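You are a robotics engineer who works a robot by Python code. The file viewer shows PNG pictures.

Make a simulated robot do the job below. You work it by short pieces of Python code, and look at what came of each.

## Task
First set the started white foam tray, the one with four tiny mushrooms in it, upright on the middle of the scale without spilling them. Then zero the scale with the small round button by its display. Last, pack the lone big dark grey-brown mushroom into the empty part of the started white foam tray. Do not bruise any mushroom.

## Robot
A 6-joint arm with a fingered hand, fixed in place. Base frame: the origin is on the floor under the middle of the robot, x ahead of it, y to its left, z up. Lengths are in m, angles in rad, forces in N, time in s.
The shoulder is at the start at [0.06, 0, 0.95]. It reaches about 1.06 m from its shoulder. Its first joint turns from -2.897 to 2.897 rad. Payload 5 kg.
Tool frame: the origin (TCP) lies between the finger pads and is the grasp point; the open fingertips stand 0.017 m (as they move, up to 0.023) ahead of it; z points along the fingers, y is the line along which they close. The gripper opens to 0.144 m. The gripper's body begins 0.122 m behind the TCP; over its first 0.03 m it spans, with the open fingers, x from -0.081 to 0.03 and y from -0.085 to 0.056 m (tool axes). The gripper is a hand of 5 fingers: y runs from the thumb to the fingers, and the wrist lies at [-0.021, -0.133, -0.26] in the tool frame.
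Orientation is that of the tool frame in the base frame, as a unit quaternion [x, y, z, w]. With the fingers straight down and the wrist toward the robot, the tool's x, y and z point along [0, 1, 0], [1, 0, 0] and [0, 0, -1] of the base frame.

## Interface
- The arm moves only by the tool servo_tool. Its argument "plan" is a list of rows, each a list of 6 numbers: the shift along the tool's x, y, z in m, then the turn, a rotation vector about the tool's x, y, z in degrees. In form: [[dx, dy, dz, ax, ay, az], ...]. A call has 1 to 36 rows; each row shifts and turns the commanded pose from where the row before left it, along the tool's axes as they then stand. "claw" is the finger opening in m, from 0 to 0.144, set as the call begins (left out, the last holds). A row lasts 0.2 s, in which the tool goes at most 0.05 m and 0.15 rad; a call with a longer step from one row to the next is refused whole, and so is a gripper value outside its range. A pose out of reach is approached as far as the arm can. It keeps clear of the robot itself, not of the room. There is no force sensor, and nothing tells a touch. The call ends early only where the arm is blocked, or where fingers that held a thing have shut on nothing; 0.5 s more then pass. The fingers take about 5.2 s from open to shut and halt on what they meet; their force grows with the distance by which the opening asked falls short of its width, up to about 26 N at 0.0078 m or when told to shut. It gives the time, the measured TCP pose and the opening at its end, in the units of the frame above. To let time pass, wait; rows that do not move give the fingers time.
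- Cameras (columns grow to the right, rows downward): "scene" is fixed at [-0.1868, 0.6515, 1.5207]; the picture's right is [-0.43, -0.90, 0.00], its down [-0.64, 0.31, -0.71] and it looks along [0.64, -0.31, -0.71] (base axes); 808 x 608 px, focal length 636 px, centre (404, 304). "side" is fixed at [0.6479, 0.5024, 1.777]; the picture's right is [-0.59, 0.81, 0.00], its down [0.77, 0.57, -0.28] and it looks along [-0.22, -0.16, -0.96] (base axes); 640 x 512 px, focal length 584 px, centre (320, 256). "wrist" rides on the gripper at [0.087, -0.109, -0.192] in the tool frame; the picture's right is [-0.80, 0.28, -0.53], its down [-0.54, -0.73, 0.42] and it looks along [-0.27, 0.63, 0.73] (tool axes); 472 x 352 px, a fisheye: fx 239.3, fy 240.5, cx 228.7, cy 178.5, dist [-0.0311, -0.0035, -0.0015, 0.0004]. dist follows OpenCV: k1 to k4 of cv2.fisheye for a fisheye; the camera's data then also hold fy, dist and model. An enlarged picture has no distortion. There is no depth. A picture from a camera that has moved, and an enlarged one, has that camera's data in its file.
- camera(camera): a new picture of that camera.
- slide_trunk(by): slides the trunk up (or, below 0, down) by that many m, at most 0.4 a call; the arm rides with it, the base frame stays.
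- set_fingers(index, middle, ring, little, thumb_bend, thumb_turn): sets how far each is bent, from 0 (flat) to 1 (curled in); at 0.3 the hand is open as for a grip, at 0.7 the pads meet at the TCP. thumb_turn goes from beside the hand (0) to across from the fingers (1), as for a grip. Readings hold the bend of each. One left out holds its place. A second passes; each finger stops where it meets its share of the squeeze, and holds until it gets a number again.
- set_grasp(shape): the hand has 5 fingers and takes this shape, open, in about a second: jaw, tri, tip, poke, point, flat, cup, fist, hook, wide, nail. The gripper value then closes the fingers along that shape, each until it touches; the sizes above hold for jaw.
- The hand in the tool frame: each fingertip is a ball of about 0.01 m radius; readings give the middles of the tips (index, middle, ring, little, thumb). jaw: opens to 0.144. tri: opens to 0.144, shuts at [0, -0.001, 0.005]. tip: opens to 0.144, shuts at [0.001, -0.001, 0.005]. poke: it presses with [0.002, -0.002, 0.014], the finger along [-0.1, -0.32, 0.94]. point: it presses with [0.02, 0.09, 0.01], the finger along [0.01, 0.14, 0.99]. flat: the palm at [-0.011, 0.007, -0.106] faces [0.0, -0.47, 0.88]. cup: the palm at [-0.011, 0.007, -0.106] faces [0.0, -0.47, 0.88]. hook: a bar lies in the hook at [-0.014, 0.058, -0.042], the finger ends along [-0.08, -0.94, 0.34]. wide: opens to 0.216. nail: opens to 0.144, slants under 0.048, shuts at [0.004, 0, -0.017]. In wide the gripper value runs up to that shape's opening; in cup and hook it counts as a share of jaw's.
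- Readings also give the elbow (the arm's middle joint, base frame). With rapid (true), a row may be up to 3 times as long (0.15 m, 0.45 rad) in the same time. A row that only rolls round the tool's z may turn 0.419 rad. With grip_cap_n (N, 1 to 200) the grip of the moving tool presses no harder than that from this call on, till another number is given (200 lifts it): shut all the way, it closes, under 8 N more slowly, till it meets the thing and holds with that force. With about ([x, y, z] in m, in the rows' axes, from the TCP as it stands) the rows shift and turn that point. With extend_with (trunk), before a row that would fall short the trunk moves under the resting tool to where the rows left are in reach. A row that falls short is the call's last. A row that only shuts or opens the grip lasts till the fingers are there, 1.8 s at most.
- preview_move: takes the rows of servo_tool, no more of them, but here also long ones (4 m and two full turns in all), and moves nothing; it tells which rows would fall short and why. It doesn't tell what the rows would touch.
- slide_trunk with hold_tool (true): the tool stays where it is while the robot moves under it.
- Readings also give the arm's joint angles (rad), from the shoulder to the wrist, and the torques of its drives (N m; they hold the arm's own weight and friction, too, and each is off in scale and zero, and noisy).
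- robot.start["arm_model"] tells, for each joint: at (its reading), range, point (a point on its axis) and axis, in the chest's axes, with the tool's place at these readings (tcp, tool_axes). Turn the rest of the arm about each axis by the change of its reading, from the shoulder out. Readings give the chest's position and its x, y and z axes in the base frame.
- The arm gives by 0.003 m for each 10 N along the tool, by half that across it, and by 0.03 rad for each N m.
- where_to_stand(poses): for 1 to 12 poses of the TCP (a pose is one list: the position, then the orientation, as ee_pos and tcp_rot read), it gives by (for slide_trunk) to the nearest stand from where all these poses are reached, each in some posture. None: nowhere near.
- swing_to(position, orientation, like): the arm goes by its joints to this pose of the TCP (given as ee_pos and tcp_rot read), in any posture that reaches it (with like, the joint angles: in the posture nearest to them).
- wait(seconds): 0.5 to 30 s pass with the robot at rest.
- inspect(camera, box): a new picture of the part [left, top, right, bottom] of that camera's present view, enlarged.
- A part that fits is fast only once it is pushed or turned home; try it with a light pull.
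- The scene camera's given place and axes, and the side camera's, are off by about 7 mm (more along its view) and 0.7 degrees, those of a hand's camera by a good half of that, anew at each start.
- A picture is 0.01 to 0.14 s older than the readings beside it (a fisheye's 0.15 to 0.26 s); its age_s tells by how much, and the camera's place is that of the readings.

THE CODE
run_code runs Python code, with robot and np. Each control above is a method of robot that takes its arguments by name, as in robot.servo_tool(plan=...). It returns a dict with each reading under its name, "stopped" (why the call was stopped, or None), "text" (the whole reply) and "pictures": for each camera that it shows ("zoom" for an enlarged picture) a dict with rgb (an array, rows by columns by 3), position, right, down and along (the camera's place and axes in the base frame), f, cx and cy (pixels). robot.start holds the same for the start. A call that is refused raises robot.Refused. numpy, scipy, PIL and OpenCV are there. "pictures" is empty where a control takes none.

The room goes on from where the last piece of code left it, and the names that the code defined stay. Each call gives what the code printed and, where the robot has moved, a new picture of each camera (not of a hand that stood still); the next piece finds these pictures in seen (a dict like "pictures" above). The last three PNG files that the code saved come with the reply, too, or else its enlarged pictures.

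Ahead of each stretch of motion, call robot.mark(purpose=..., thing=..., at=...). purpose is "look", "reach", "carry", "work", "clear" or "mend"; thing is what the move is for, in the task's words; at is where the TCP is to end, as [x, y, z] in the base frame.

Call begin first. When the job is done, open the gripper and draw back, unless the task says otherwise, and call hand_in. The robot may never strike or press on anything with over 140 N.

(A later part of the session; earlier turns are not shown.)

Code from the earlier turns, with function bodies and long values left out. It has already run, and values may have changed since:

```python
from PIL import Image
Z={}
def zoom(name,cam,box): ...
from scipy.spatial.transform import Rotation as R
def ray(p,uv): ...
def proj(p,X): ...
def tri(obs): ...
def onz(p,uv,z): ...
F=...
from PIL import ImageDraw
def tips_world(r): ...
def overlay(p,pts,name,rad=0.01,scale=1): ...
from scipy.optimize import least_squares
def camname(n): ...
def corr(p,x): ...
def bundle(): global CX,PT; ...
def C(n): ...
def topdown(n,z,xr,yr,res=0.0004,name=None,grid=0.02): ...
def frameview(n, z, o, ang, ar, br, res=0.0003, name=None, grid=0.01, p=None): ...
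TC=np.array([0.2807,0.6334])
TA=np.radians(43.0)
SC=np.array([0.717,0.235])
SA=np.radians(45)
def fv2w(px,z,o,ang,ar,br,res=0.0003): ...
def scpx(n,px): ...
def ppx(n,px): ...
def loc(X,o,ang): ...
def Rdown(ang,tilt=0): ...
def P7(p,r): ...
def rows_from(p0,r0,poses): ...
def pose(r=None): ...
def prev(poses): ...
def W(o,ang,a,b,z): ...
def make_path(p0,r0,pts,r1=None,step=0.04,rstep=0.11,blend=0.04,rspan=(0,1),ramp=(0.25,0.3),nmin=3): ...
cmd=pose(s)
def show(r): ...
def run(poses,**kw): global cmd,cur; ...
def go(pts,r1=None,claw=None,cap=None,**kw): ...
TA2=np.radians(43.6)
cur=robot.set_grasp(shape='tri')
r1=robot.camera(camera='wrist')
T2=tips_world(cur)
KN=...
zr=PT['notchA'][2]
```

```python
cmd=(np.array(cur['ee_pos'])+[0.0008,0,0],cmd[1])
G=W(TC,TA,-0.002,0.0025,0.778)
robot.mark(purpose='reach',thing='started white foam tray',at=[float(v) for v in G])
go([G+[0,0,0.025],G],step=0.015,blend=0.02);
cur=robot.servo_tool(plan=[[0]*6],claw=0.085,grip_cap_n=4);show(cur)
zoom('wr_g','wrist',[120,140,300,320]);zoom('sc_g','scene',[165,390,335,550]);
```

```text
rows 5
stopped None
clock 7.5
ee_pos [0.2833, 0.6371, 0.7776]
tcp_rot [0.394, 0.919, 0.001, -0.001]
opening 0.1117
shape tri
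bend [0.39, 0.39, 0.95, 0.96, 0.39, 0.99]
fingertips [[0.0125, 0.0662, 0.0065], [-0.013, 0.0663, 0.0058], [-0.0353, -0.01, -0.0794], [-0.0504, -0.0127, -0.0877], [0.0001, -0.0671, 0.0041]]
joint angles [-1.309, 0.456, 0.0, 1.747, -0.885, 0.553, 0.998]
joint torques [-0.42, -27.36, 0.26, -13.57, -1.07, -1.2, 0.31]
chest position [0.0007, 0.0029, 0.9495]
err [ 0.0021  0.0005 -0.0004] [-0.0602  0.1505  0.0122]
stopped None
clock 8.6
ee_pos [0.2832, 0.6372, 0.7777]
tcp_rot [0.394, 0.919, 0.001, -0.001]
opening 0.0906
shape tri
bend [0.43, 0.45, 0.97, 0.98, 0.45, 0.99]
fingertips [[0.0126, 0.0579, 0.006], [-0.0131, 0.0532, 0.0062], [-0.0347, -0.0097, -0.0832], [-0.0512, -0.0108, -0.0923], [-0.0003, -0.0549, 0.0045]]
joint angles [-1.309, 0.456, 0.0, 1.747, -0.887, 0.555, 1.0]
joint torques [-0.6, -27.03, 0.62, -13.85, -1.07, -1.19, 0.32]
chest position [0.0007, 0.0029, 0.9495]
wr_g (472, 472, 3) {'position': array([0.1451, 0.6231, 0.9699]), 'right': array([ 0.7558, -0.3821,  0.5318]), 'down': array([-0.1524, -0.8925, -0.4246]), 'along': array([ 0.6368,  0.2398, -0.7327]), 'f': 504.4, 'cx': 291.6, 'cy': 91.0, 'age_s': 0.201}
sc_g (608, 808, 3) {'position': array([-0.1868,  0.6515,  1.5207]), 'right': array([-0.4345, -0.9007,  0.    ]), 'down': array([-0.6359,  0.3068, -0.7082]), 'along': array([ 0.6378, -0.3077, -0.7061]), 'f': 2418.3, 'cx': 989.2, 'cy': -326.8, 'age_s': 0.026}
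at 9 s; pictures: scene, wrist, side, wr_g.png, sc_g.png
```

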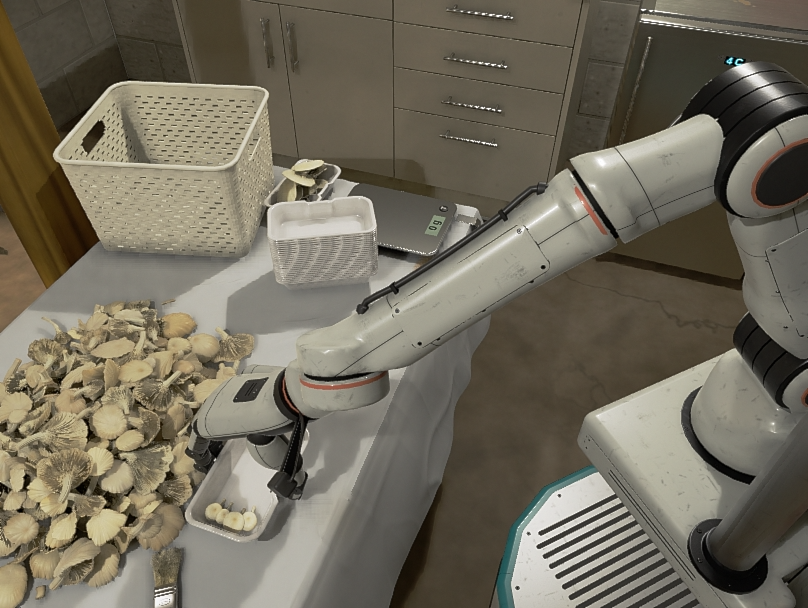

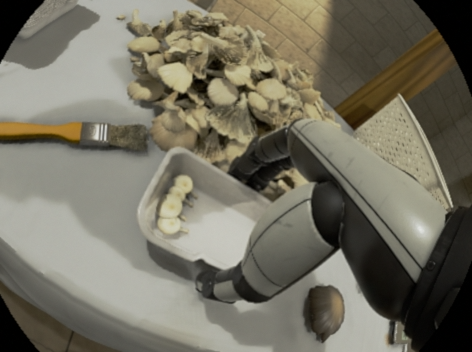

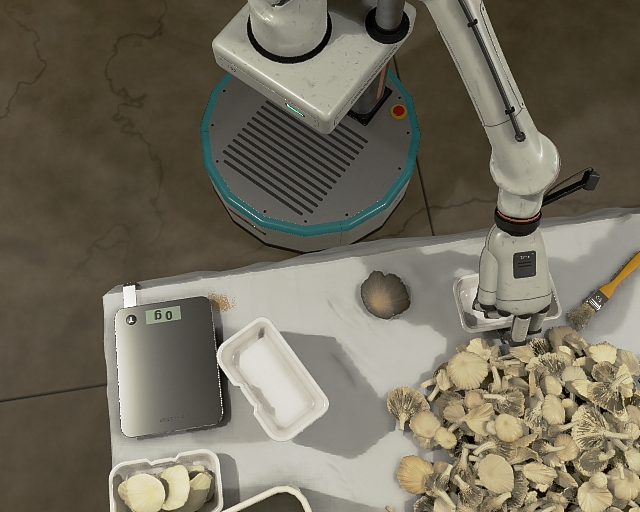

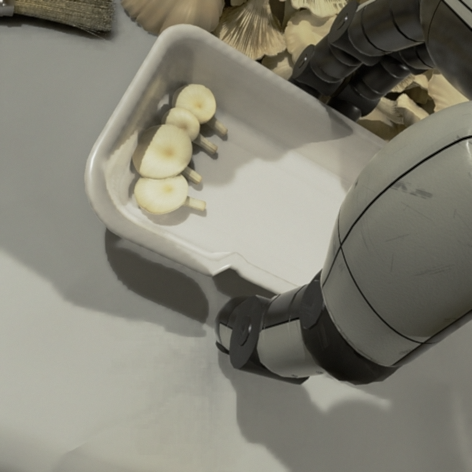

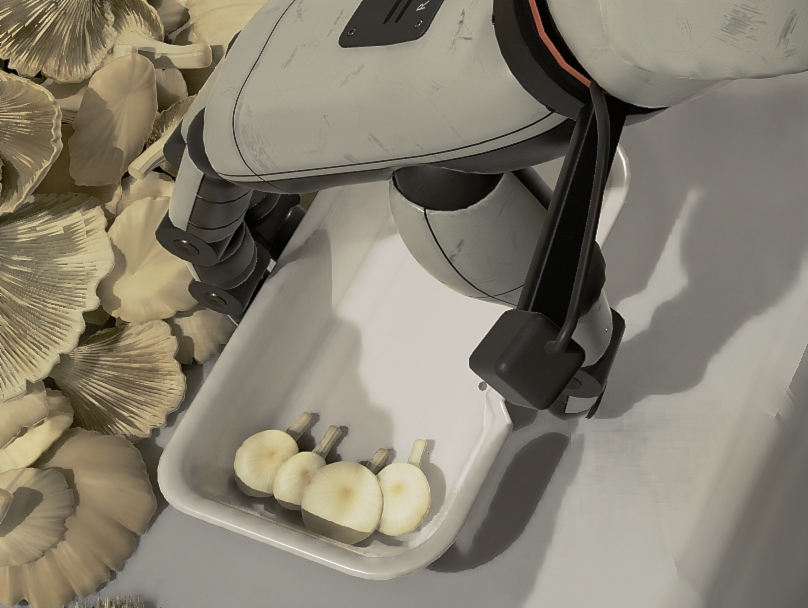

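```python
zoom('si_g','side',[440,245,580,357])
def rim_model():
    hl,hw,rr=0.0878,0.0508,0.0205;pts=[]
    def arc(cx,cy,a0,r=rr):
        for t in np.linspace(a0,a0+90,12): pts.append((cx+r*np.cos(np.radians(t)),cy+r*np.sin(np.radians(t))))
    r1,r2=0.0175,0.0245
    arc(hl-r1,hw-r1,0,r1);arc(-hl+r1,hw-r1,90,r1);arc(-hl+r2,-hw+r2,180,r2)
    pts+=[(-0.0258,-hw),(-0.019,-hw+0.0062),(0.019,-hw+0.0062),(0.0258,-hw)]
    arc(hl-r2,-hw+r2,270,r2);pts.append(pts[0]);pts=np.array(pts)
    S=np.r_[0,np.cumsum(np.linalg.norm(np.diff(pts,axis=0),axis=1))];t=np.arange(0,S[-1],0.0004)
    return np.c_[np.interp(t,S,pts[:,0]),np.interp(t,S,pts[:,1]),0*t]
RIM=rim_model()
def projN(p,X):
    d=X-p['position'];c=[d@p[k] for k in('right','down','along')]
    return np.c_[p['cx']+p['f']*c[0]/c[2],p['cy']+p['f']*c[1]/c[2]]
def trayR(x): return R.from_euler('ZYX',[x[3]-np.pi/2,x[4],x[5]])
def rimW(x): return trayR(x).apply(RIM)+x[:3]
def drawrim(n,x,name,scale=1):
    p=C(n);im=Image.fromarray(p['rgb']);im=im.resize((im.width*scale,im.height*scale),Image.LANCZOS);d=ImageDraw.Draw(im)
    for u,v in projN(p,rimW(x))[::4]*scale: d.ellipse([u-.6,v-.6,u+.6,v+.6],fill=(255,0,0))
    im.save(name)
def fitrim(obs,x0):
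    def res(x):
        r=[];Wd=rimW(x)
        for n,pts in obs.items():
            p=C(n);U=projN(p,Wd);k=np.linalg.norm(x[:3]-p['position'])/p['f']*1000
            for q in pts:
                i=np.argmin(((U-q)**2).sum(1));t=U[(i+1)%len(U)]-U[i-1];t/=np.linalg.norm(t);e=np.array(q)-U[i]
                r.append((t[0]*e[1]-t[1]*e[0])*k)
        return np.array(r)
    o=least_squares(res,x0,x_scale=[.001]*3+[.01]*3,diff_step=None,loss='soft_l1')
    print('fit',o.x[:3],np.degrees(o.x[3:]),'rms',np.sqrt((o.fun**2).mean()));return o.x
x0=np.r_[W(TC,TA,0.0015,0.001,0.78),TA2,0,0]
X0=fitrim({'sc_tray':[(225,305),(350,141),(520,87),(598,206),(440,482),(270,500),(167,432),(617,155)],'si_tray':[(180,150),(400,122),(530,230),(430,367),(260,390),(108,300)],'wr_tray':[(130,122),(260,101),(150,268),(94,200),(185,62)]},x0)
X1=fitrim({'sc_g':[(205,380),(280,262),(158,475),(260,543),(380,580),(480,492),(620,200),(631,168)],'wr_g':[(130,84),(85,180),(185,24),(260,66),(350,121),(160,255),(115,232)]},X0)
drawrim('sc_g',X1,'o1.png');drawrim('wr_g',X1,'o2.png',2);drawrim('si_g',X1,'o3.png')
```

```text
si_g (512, 640, 3) {'position': array([0.6479, 0.5024, 1.777 ]), 'right': array([-0.5927,  0.8055,  0.    ]), 'down': array([ 0.7741,  0.5696, -0.2763]), 'along': array([-0.2225, -0.1637, -0.9611]), 'f': 2669.1, 'cx': -548.6, 'cy': 50.3, 'age_s': 0.037}
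fit [0.2829 0.6339 0.7822] [43.4677 -0.5048 -0.3908] rms 1.4407153385519504
fit [0.2876 0.6388 0.7818] [45.8546 -1.3735  2.7941] rms 0.702662283235412
at 9 s; pictures: o1.png, o2.png, o3.png
```

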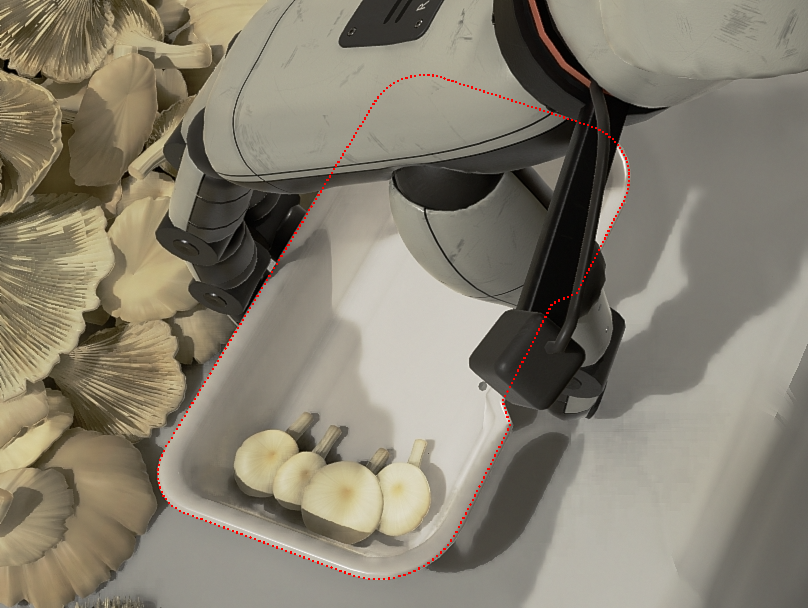

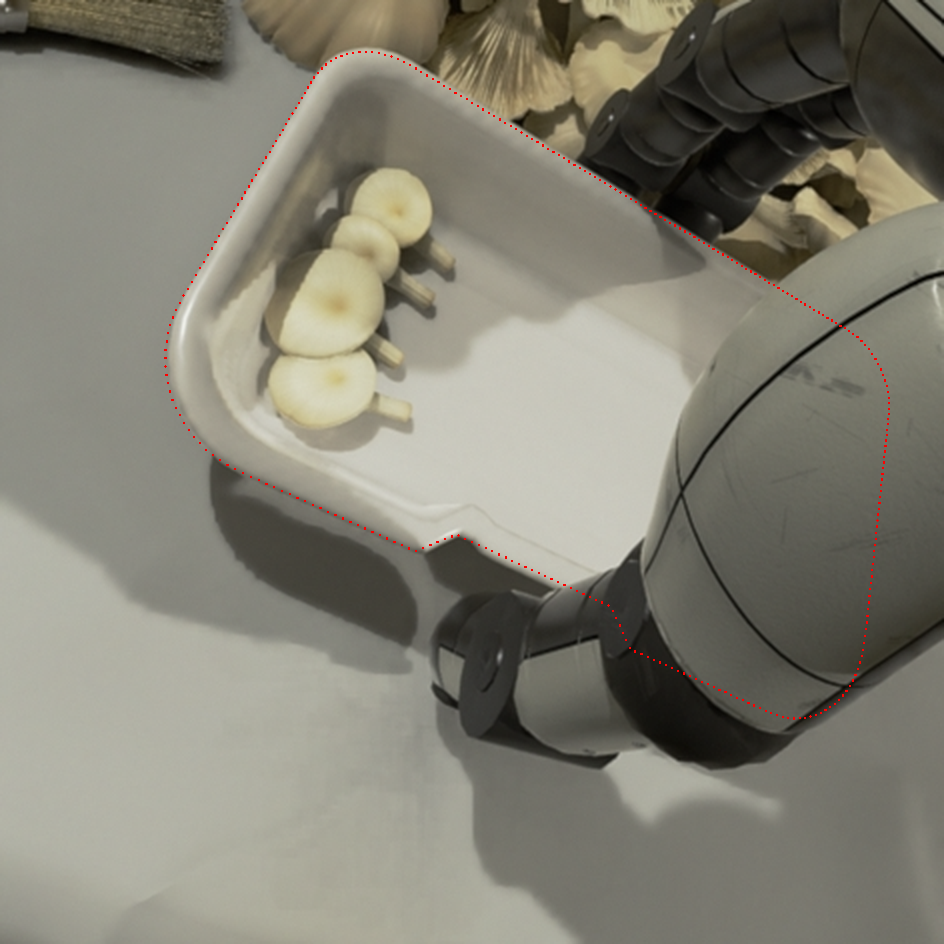

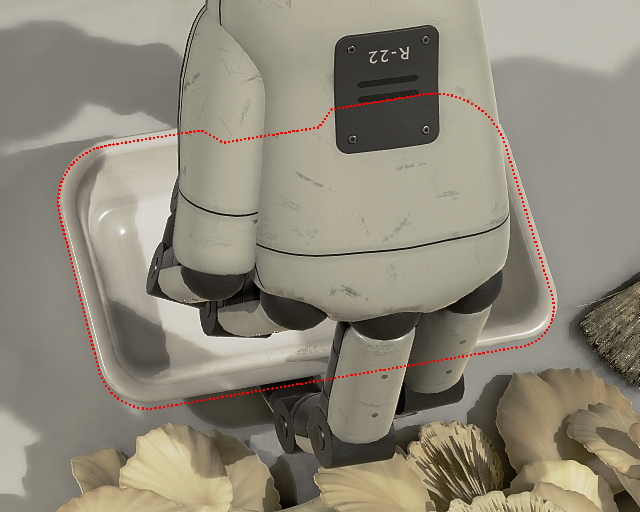

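```python
Rc=cmd[1]
prev([(G+[0,0,0.05],Rc),(W(SC,SA,-0.36,-0.04,0.945),Rc),(W(SC,SA,-0.1,-0.04,0.945),Rc),(W(SC,SA,0.025,-0.03,0.94),Rc),(W(SC,SA,0.02,-0.01,0.88),Rc),(W(SC,SA,0.005,0,0.82),Rc)])
robot.mark(purpose='carry',thing='started white foam tray',at=[float(v) for v in W(SC,SA,0.001,0,0.798)])
go([G+[0,0,0.02],W(TC,TA,0.006,-0.005,0.83)],step=0.014,blend=0.02,ramp=(0.4,0.3));
zoom('wr_l','wrist',[120,140,300,320]);zoom('sc_l','scene',[165,370,335,530]);zoom('si_l','side',[440,235,580,347]);
```

```text
every row is in reach
fingertips at the last pose, as now bent (base frame): [[0.753, 0.281, 0.815], [0.768, 0.259, 0.815], [0.736, 0.199, 0.904], [0.747, 0.187, 0.913], [0.68, 0.194, 0.817]]
rows 6
stopped None
clock 10.1
ee_pos [0.2828, 0.6266, 0.8301]
tcp_rot [0.394, 0.919, 0.002, 0.0]
opening 0.0889
shape tri
bend [0.44, 0.46, 1.0, 1.0, 0.46, 0.99]
fingertips [[0.0126, 0.0569, 0.0053], [-0.0124, 0.0527, 0.0051], [-0.0362, -0.008, -0.0881], [-0.0525, -0.0098, -0.0954], [-0.0003, -0.0549, 0.0045]]
joint angles [-1.306, 0.361, 0.0, 1.742, -0.798, 0.641, 0.845]
joint torques [-0.34, -25.21, 0.65, -14.38, -1.03, -1.41, 0.29]
chest position [0.0007, 0.0028, 0.9495]
err [0.0017 0.001  0.0001] [-0.2107  0.0903  0.0122]
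wr_l (472, 472, 3) {'position': array([0.1443, 0.6136, 1.0233]), 'right': array([ 0.7552, -0.3832,  0.5318]), 'down': array([-0.1523, -0.8917, -0.4261]), 'along': array([ 0.6375,  0.2408, -0.7318]), 'f': 504.4, 'cx': 291.6, 'cy': 91.0, 'age_s': 0.178}
sc_l (608, 808, 3) {'position': array([-0.1868,  0.6515,  1.5207]), 'right': array([-0.4345, -0.9007,  0.    ]), 'down': array([-0.6359,  0.3068, -0.7082]), 'along': array([ 0.6378, -0.3077, -0.7061]), 'f': 2418.3, 'cx': 989.2, 'cy': -250.8, 'age_s': 0.037}
si_l (512, 640, 3) {'position': array([0.6479, 0.5024, 1.777 ]), 'right': array([-0.5927,  0.8055,  0.    ]), 'down': array([ 0.7741,  0.5696, -0.2763]), 'along': array([-0.2225, -0.1637, -0.9611]), 'f': 2669.1, 'cx': -548.6, 'cy': 96.0, 'age_s': 0.048}
at 10 s; pictures: scene, wrist, side, wr_l.png, sc_l.png, si_l.png
```

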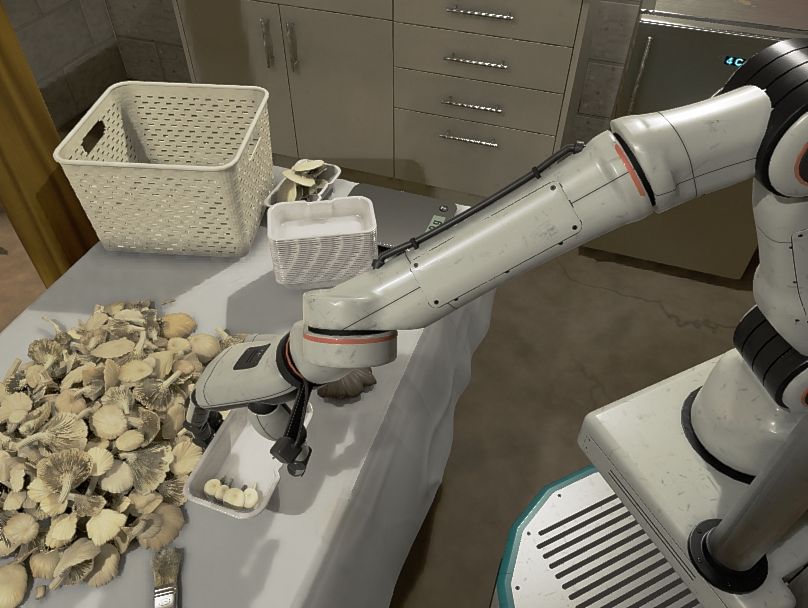

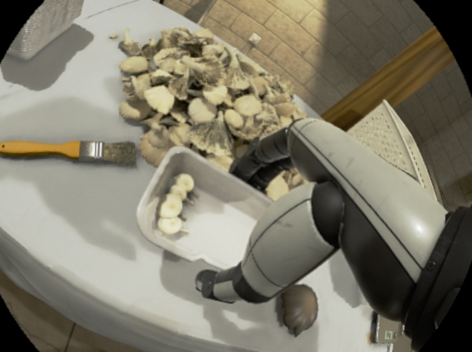

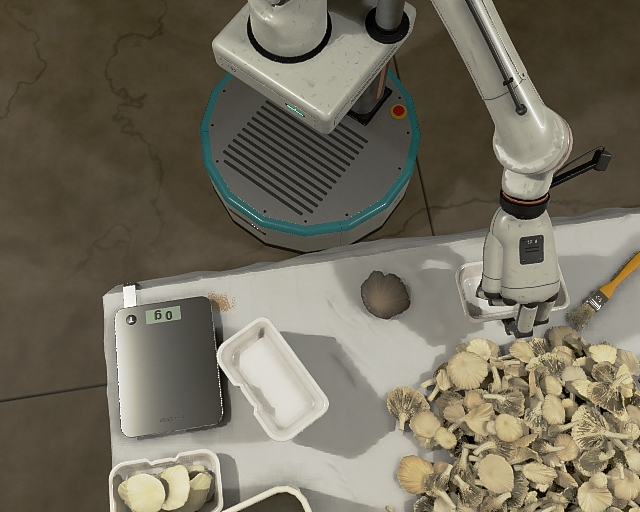

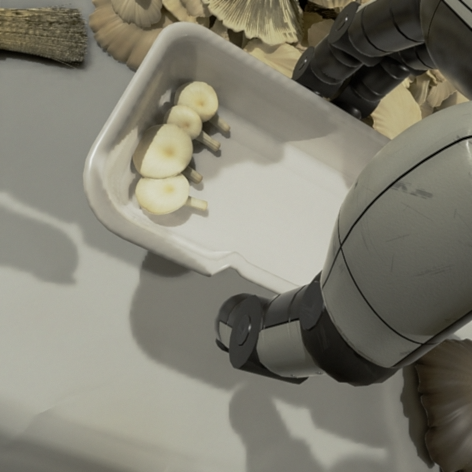

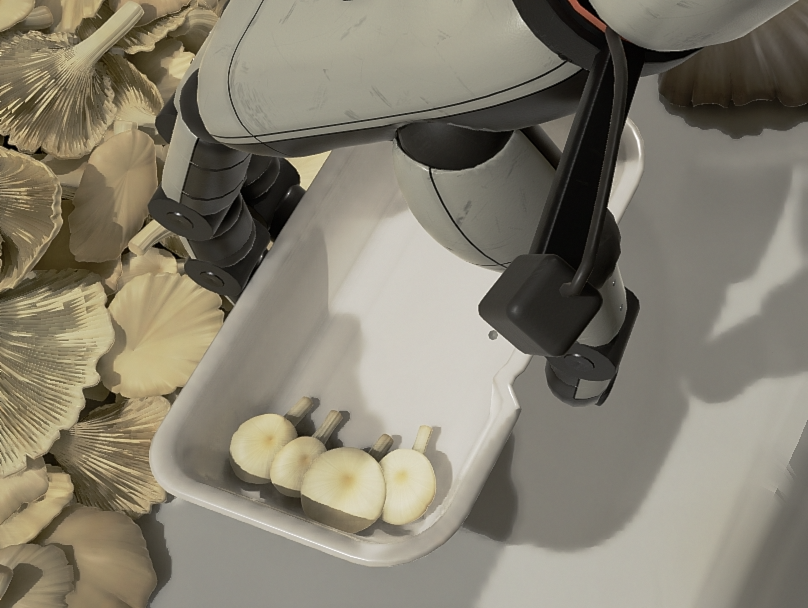

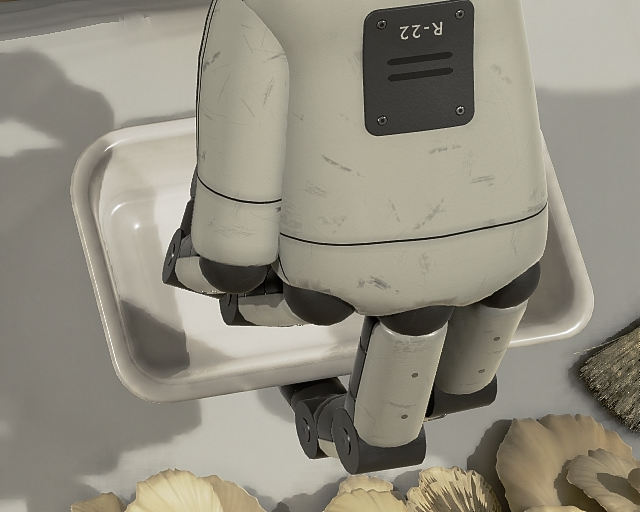

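```python
X2=fitrim({'sc_l':[(200,361),(300,200),(149,456),(260,529),(380,568),(490,477),(630,202),(644,155)],'wr_l':[(130,80),(83,178),(184,22),(260,61),(350,117),(160,256),(115,234)],'si_l':[(70,195),(150,124),(93,300),(160,402),(250,389),(570,215),(595,302),(540,343)]},X1+[0,-0.01,0.052,0,0,0])
drawrim('sc_l',X2,'o1.png');drawrim('si_l',X2,'o3.png')
pc,rc=pose()
off=rc.inv().apply(X2[:3]-pc);Roff=rc.inv()*trayR(X2);print(off)
for o in [[('sc_l',(309,399)),('wr_l',(228,129))],[('sc_l',(336,413)),('wr_l',(218,147))],[('sc_l',(386,437)),('wr_l',(201,178))],[('sc_l',(426,428)),('wr_l',(206,206))],[('sc_l',(521,410)),('wr_l',(211,274))]]:
    X,e=tri([(C(n),uv) for n,uv in o]);print(trayR(X2).inv().apply(X-X2[:3]),e)
for k in('stem1','stem2','stem3','stem4','notchB'):print(trayR(x0).inv().apply(PT[k]-x0[:3]))
```

```text
fit [0.285  0.628  0.8388] [45.1478 -1.385   4.9225] rms 0.838819652505037
[-0.0005  0.0026 -0.0087]
[-0.0379  0.02   -0.0201] [0.0007 0.0007]
[-0.0378  0.0108 -0.0236] [0.0006 0.0006]
[-0.039  -0.0073 -0.0241] [0.001 0.001]
[-0.0305 -0.0168 -0.0273] [0.0008 0.0008]
[-0.0189 -0.0454 -0.0163] [0.0009 0.0009]
[-0.0362  0.0236 -0.0268]
[-0.037   0.0127 -0.0267]
[-0.0386 -0.0053 -0.0239]
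[-0.032  -0.0149 -0.0255]
[-0.0263 -0.0497  0.001 ]
at 10 s; pictures: o1.png, o3.png
```

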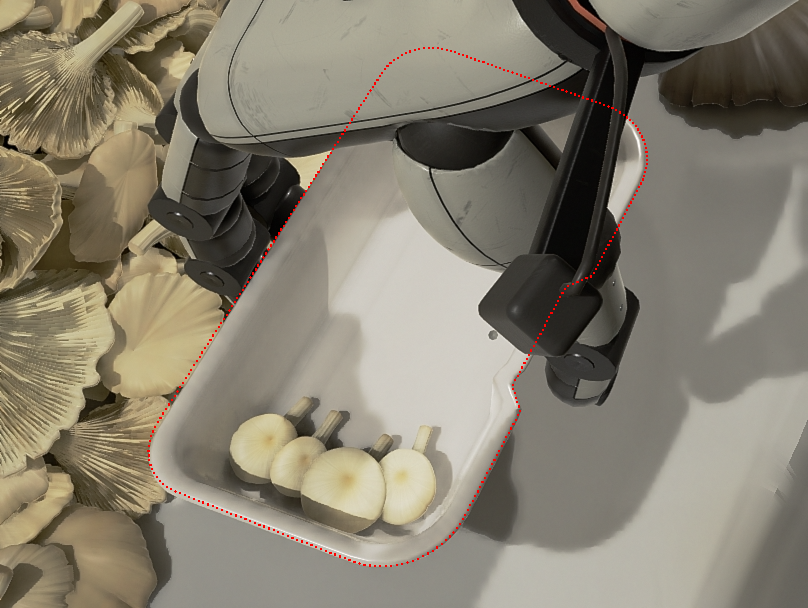

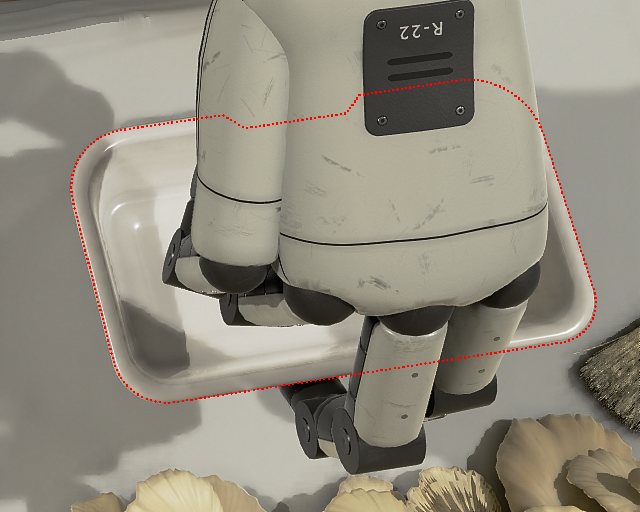

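```python
Xt=np.r_[W(SC,SA,0.004,0.004,0.8015),SA,np.radians(-0.4),np.radians(-0.2)]
Rt=trayR(Xt)*Roff.inv();Pt=Xt[:3]-Rt.apply(off);print(Pt,Rt.as_quat())
cmd=(cmd[0]+[0.0015,0.0005,0],cmd[1])
path=make_path(*cmd,[W(SC,SA,-0.42,-0.04,0.938),W(SC,SA,0.028,-0.035,0.935),Pt+W([0,0],SA,0.006,-0.002,0.025)],Rt,step=0.034,blend=[0.1,0.04],rspan=(0.45,1),ramp=(0.2,0.45))
print(len(path))
for p,r in path: print(loc(p,SC,SA))
t=robot.preview_move(plan=rows_from(*cmd,path))['text'];print(t)
if 'every row is in reach' in t:
    robot.mark(purpose='carry',thing='started white foam tray',at=[float(v) for v in Pt])
    run(path)
    zoom('wr_p','wrist',[100,130,320,350]);zoom('sc_p','scene',[325,135,485,275]);zoom('si_p','side',[90,275,250,445]);
```

```text
[0.7198 0.2332 0.793 ] [ 0.3955  0.9174 -0.0363 -0.0245]
32
[-0.5807 -0.0308  0.832 ]
[-0.5734 -0.0312  0.8368]
[-0.5619 -0.0318  0.8444]
[-0.546  -0.0328  0.8549]
[-0.5259 -0.0339  0.8682]
[-0.5014 -0.0353  0.8843]
[-0.4724 -0.0368  0.9012]
[-0.4415 -0.0379  0.9152]
[-0.4093 -0.0386  0.9259]
[-0.3761 -0.039   0.9331]
[-0.3424 -0.0391  0.9368]
[-0.3084 -0.0388  0.9373]
[-0.2745 -0.0384  0.937 ]
[-0.2405 -0.038   0.9368]
[-0.2065 -0.0376  0.9366]
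[-0.1725 -0.0372  0.9363]
[-0.1386 -0.0369  0.9361]
[-0.1048 -0.0365  0.9359]
[-0.0729 -0.0361  0.9357]
[-0.0433 -0.0358  0.9355]
[-0.0159 -0.0355  0.9353]
[ 0.0085 -0.0341  0.9314]
[ 0.0219 -0.0292  0.9147]
[ 0.0216 -0.0235  0.8952]
[ 0.0189 -0.0185  0.8779]
[ 0.0165 -0.0142  0.8628]
[ 0.0144 -0.0105  0.8499]
[ 0.0127 -0.0074  0.8392]
[ 0.0113 -0.0049  0.8306]
[ 0.0103 -0.0031  0.8243]
[ 0.0096 -0.0019  0.8201]
[ 0.0093 -0.0013  0.818 ]
every row is in reach
fingertips at the last pose, as now bent (base frame): [[0.755, 0.274, 0.808], [0.769, 0.253, 0.808], [0.748, 0.199, 0.905], [0.758, 0.187, 0.913], [0.682, 0.189, 0.818]]
rows 32
stopped None
clock 17.5
ee_pos [0.7213, 0.2273, 0.8176]
tcp_rot [0.396, 0.917, -0.034, -0.025]
opening 0.0882
shape tri
bend [0.44, 0.46, 1.0, 1.0, 0.46, 0.99]
fingertips [[0.0126, 0.0569, 0.0053], [-0.013, 0.0532, 0.0054], [-0.0362, -0.008, -0.0881], [-0.0525, -0.0098, -0.0954], [-0.0003, -0.0549, 0.0045]]
joint angles [-0.216, 0.565, 0.0, 1.442, 0.251, 0.812, -1.035]
joint torques [-1.18, -29.92, 0.62, -14.32, 1.07, -0.71, 0.34]
chest position [0.0008, 0.0012, 0.9494]
err [-0.0014 -0.0002 -0.0004] [-0.2227  0.1605  0.0593]
wr_p (472, 472, 3) {'position': array([0.5971, 0.2242, 1.0193]), 'right': array([ 0.7898, -0.3616,  0.4954]), 'down': array([-0.1848, -0.9105, -0.37  ]), 'along': array([ 0.5848,  0.2006, -0.7859]), 'f': 361.6, 'cx': 285.9, 'cy': 87.8, 'age_s': 0.2}
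sc_p (608, 808, 3) {'position': array([-0.1868,  0.6515,  1.5207]), 'right': array([-0.4345, -0.9007,  0.    ]), 'down': array([-0.6359,  0.3068, -0.7082]), 'along': array([ 0.6378, -0.3077, -0.7061]), 'f': 2763.7, 'cx': 399.7, 'cy': 733.9, 'age_s': 0.025}
si_p (512, 640, 3) {'position': array([0.6479, 0.5024, 1.777 ]), 'right': array([-0.5927,  0.8055,  0.    ]), 'down': array([ 0.7741,  0.5696, -0.2763]), 'along': array([-0.2225, -0.1637, -0.9611]), 'f': 1758.5, 'cx': 771.8, 'cy': -57.2, 'age_s': 0.037}
at 17 s; pictures: scene, wrist, side, wr_p.png, sc_p.png, si_p.png
```

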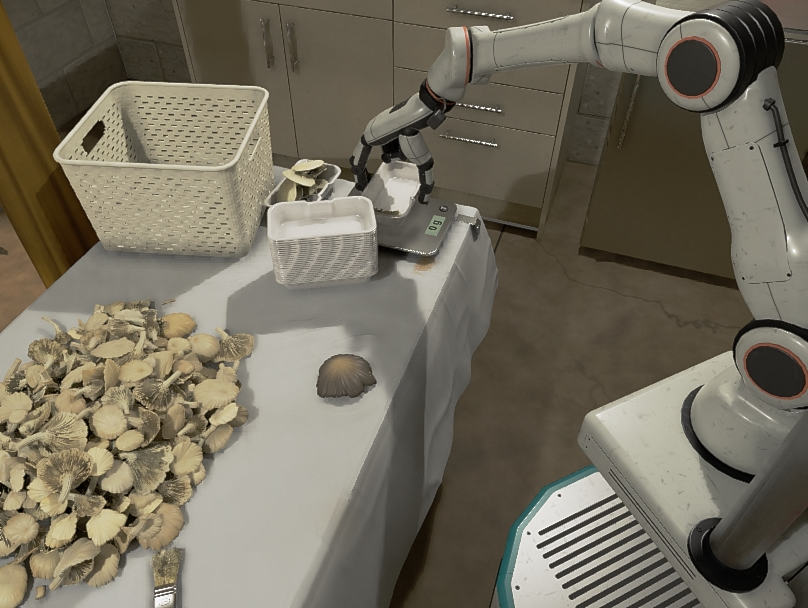

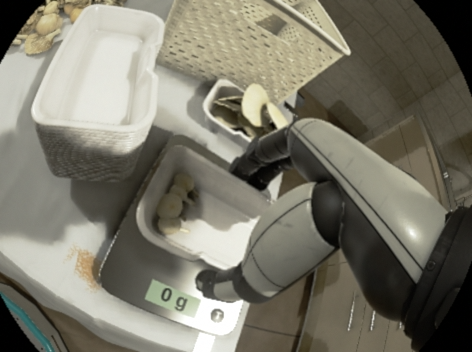

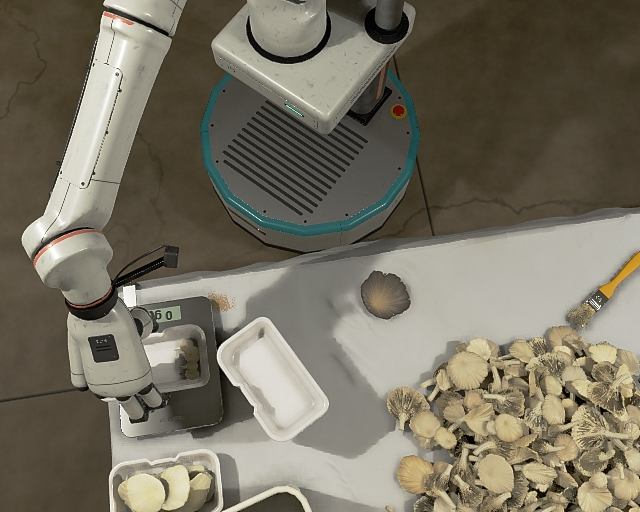

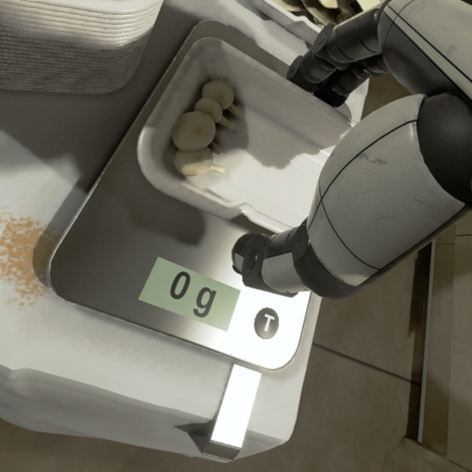

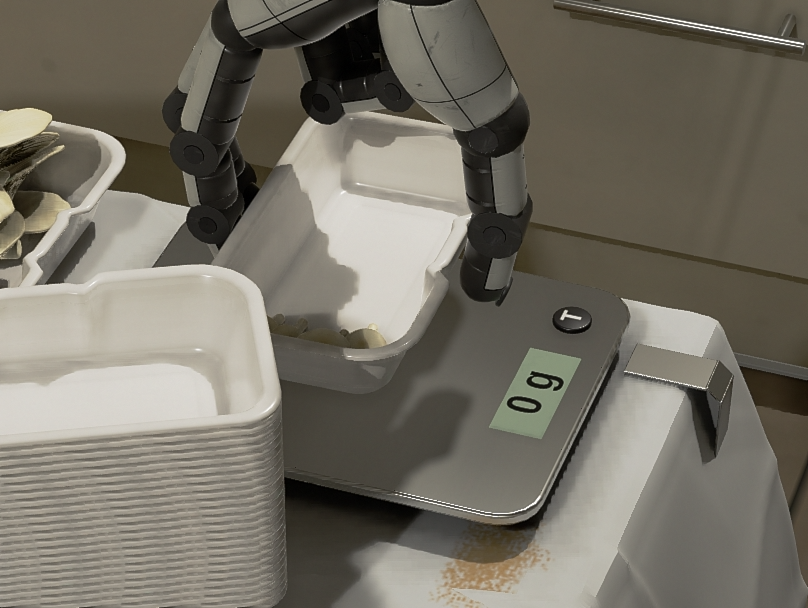

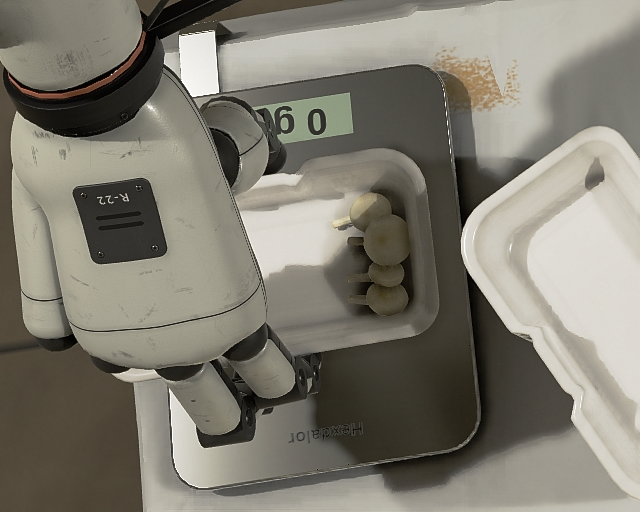

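```python
pc,rc=pose()
Xg=np.r_[pc+rc.apply(off),SA,0,0];print(Xg)
X3=fitrim({'sc_p':[(240,221),(290,144),(380,113),(440,122),(425,318),(330,354),(375,359)],'wr_p':[(165,88),(137,155),(208,36),(270,71),(190,203),(340,113)],'si_p':[(340,153),(385,148),(431,230),(439,305),(370,344),(145,381),(122,379)]},Xg)
print(loc(X3[:3],SC,SA))
drawrim('sc_p',X3,'o1.png');drawrim('si_p',X3,'o3.png')
overlay(C('wr_p'),[PT[k] for k in('button','d1','d2','d3','d4','clipL','clipR')],'o2.png',rad=0.002,scale=2)
```

```text
[0.7241 0.2291 0.8261 0.7854 0.     0.    ]
fit [0.7259 0.2304 0.8288] [45.7509 -1.0619 -2.9705] rms 0.9563097655133758
[0.0095 0.003  0.8288]
o2.png 269.6 322.7 2.5
o2.png 242.8 289.6 2.6
o2.png 228.7 331.6 2.6
o2.png 139.5 298.3 2.8
o2.png 160.4 255.4 2.8
o2.png 212.9 440.5 2.4
o2.png 243.2 450.1 2.3
at 17 s; pictures: o1.png, o3.png, o2.png
```

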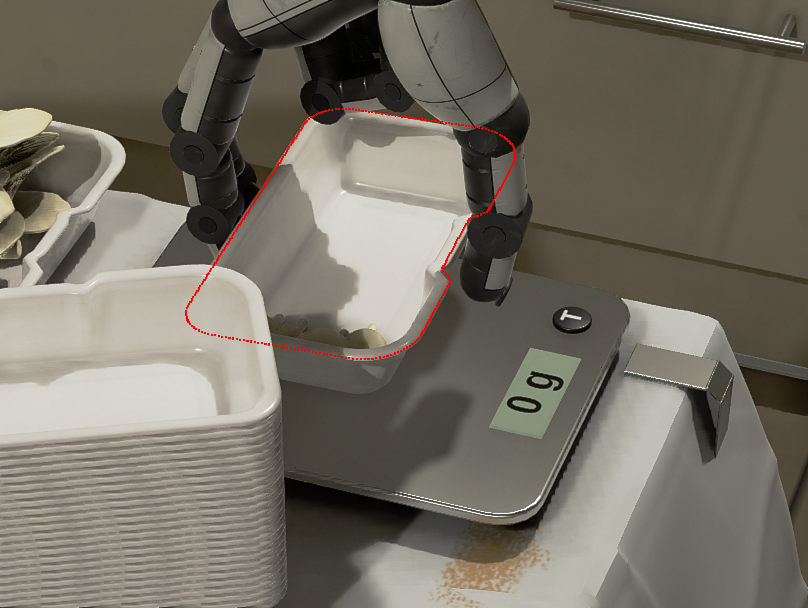

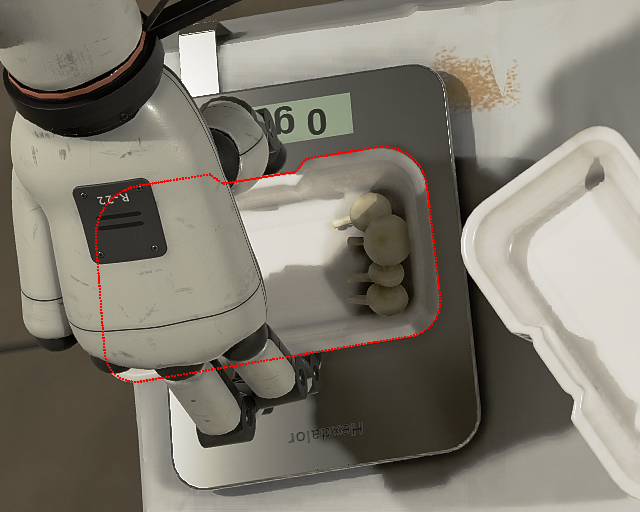

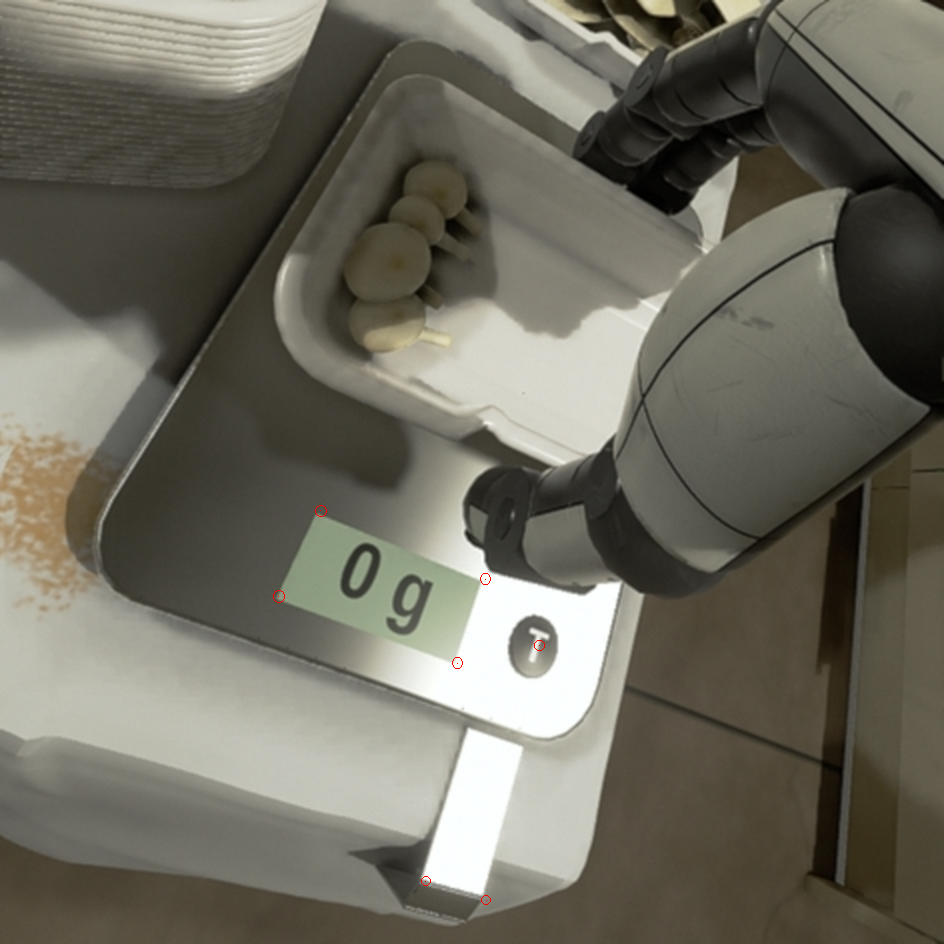

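```python
Lx=W([0,0],SA,1,0,0);Sx=W([0,0],SA,0,1,0)
Rt2=R.from_rotvec(Lx*np.radians(1.2))*Rt
robot.mark(purpose='carry',thing='started white foam tray',at=[float(v) for v in Pt])
go([Pt+[0,0,0.008],Pt+[0,0,-0.0005]],Rt2,step=0.007,blend=0.008,ramp=(0.2,0.6));
zoom('wr_p2','wrist',[100,130,320,350]);zoom('sc_p2','scene',[345,155,465,255]);
```

```text
rows 7
stopped None
clock 19.1
ee_pos [0.719, 0.2331, 0.7929]
tcp_rot [0.396, 0.918, -0.027, -0.021]
opening 0.0882
shape tri
bend [0.44, 0.46, 1.0, 1.0, 0.46, 0.99]
fingertips [[0.0126, 0.0569, 0.0053], [-0.013, 0.0532, 0.0054], [-0.0362, -0.008, -0.0881], [-0.0525, -0.0098, -0.0954], [-0.0003, -0.0549, 0.0045]]
joint angles [-0.223, 0.581, 0.0, 1.489, 0.326, 0.73, -1.068]
joint torques [-0.38, -30.4, 0.89, -14.17, 1.21, -0.86, 0.28]
chest position [0.0008, 0.0012, 0.9494]
err [-0.0008 -0.0001  0.0004] [0.0557 0.0206 0.0336]
wr_p2 (472, 472, 3) {'position': array([0.5917, 0.2275, 0.993 ]), 'right': array([ 0.7836, -0.3679,  0.5007]), 'down': array([-0.1809, -0.906 , -0.3826]), 'along': array([ 0.5945,  0.2093, -0.7764]), 'f': 361.6, 'cx': 285.9, 'cy': 87.8, 'age_s': 0.194}
sc_p2 (608, 808, 3) {'position': array([-0.1868,  0.6515,  1.5207]), 'right': array([-0.4345, -0.9007,  0.    ]), 'down': array([-0.6359,  0.3068, -0.7082]), 'along': array([ 0.6378, -0.3077, -0.7061]), 'f': 3869.2, 'cx': 397.9, 'cy': 905.9, 'age_s': 0.052}
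at 19 s; pictures: scene, wrist, side, wr_p2.png, sc_p2.png
```

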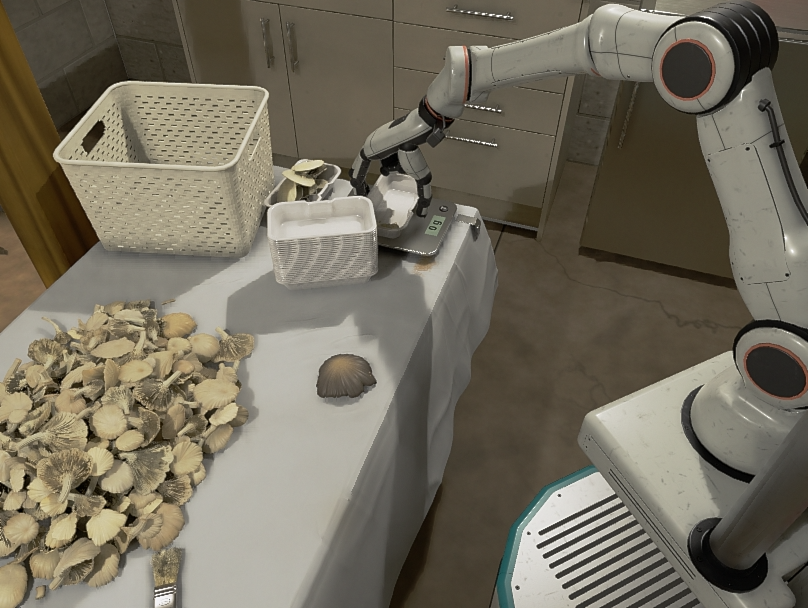

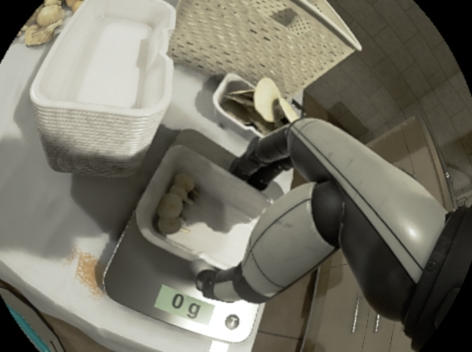

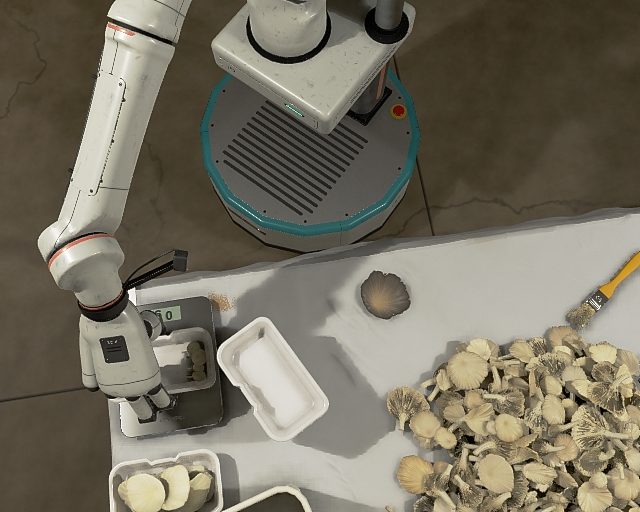

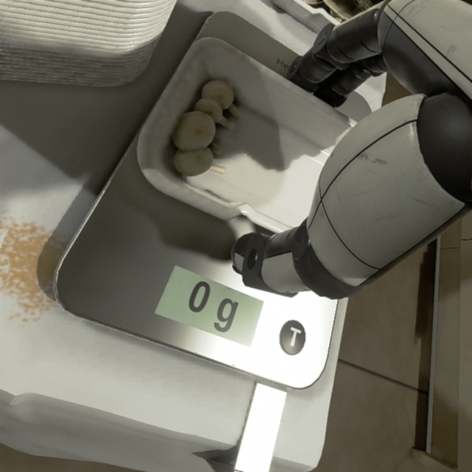

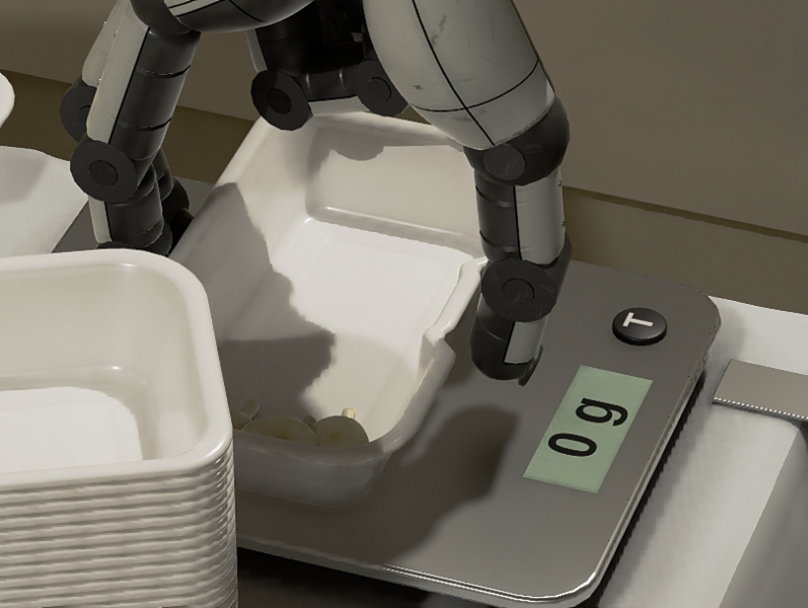

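```python
go([cmd[0]+[0,0,-0.0027]],step=0.002,nmin=2);
zoom('wr_p3','wrist',[100,130,320,350]);zoom('sc_p3','scene',[345,155,465,255]);
```

```text
rows 2
stopped None
clock 19.9
ee_pos [0.7193, 0.2334, 0.7895]
tcp_rot [0.396, 0.918, -0.027, -0.021]
opening 0.0857
shape tri
bend [0.45, 0.46, 1.0, 1.0, 0.46, 0.99]
fingertips [[0.0125, 0.0543, 0.0043], [-0.0135, 0.0534, 0.0055], [-0.0362, -0.008, -0.0881], [-0.0525, -0.0098, -0.0954], [0.0022, -0.0538, 0.0037]]
joint angles [-0.223, 0.586, 0.0, 1.489, 0.332, 0.724, -1.072]
joint torques [-0.24, -29.54, 0.45, -14.78, 1.14, -0.69, 0.18]
chest position [0.0008, 0.0012, 0.9494]
err [-0.0005  0.0002 -0.0003] [0.0557 0.0206 0.0336]
wr_p3 (472, 472, 3) {'position': array([0.5924, 0.2277, 0.99  ]), 'right': array([ 0.7835, -0.3671,  0.5014]), 'down': array([-0.181 , -0.9067, -0.3811]), 'along': array([ 0.5945,  0.2078, -0.7769]), 'f': 361.6, 'cx': 285.9, 'cy': 87.8, 'age_s': 0.191}
sc_p3 (608, 808, 3) {'position': array([-0.1868,  0.6515,  1.5207]), 'right': array([-0.4345, -0.9007,  0.    ]), 'down': array([-0.6359,  0.3068, -0.7082]), 'along': array([ 0.6378, -0.3077, -0.7061]), 'f': 3869.2, 'cx': 397.9, 'cy': 905.9, 'age_s': 0.049}
at 20 s; pictures: scene, wrist, side, wr_p3.png, sc_p3.png
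```

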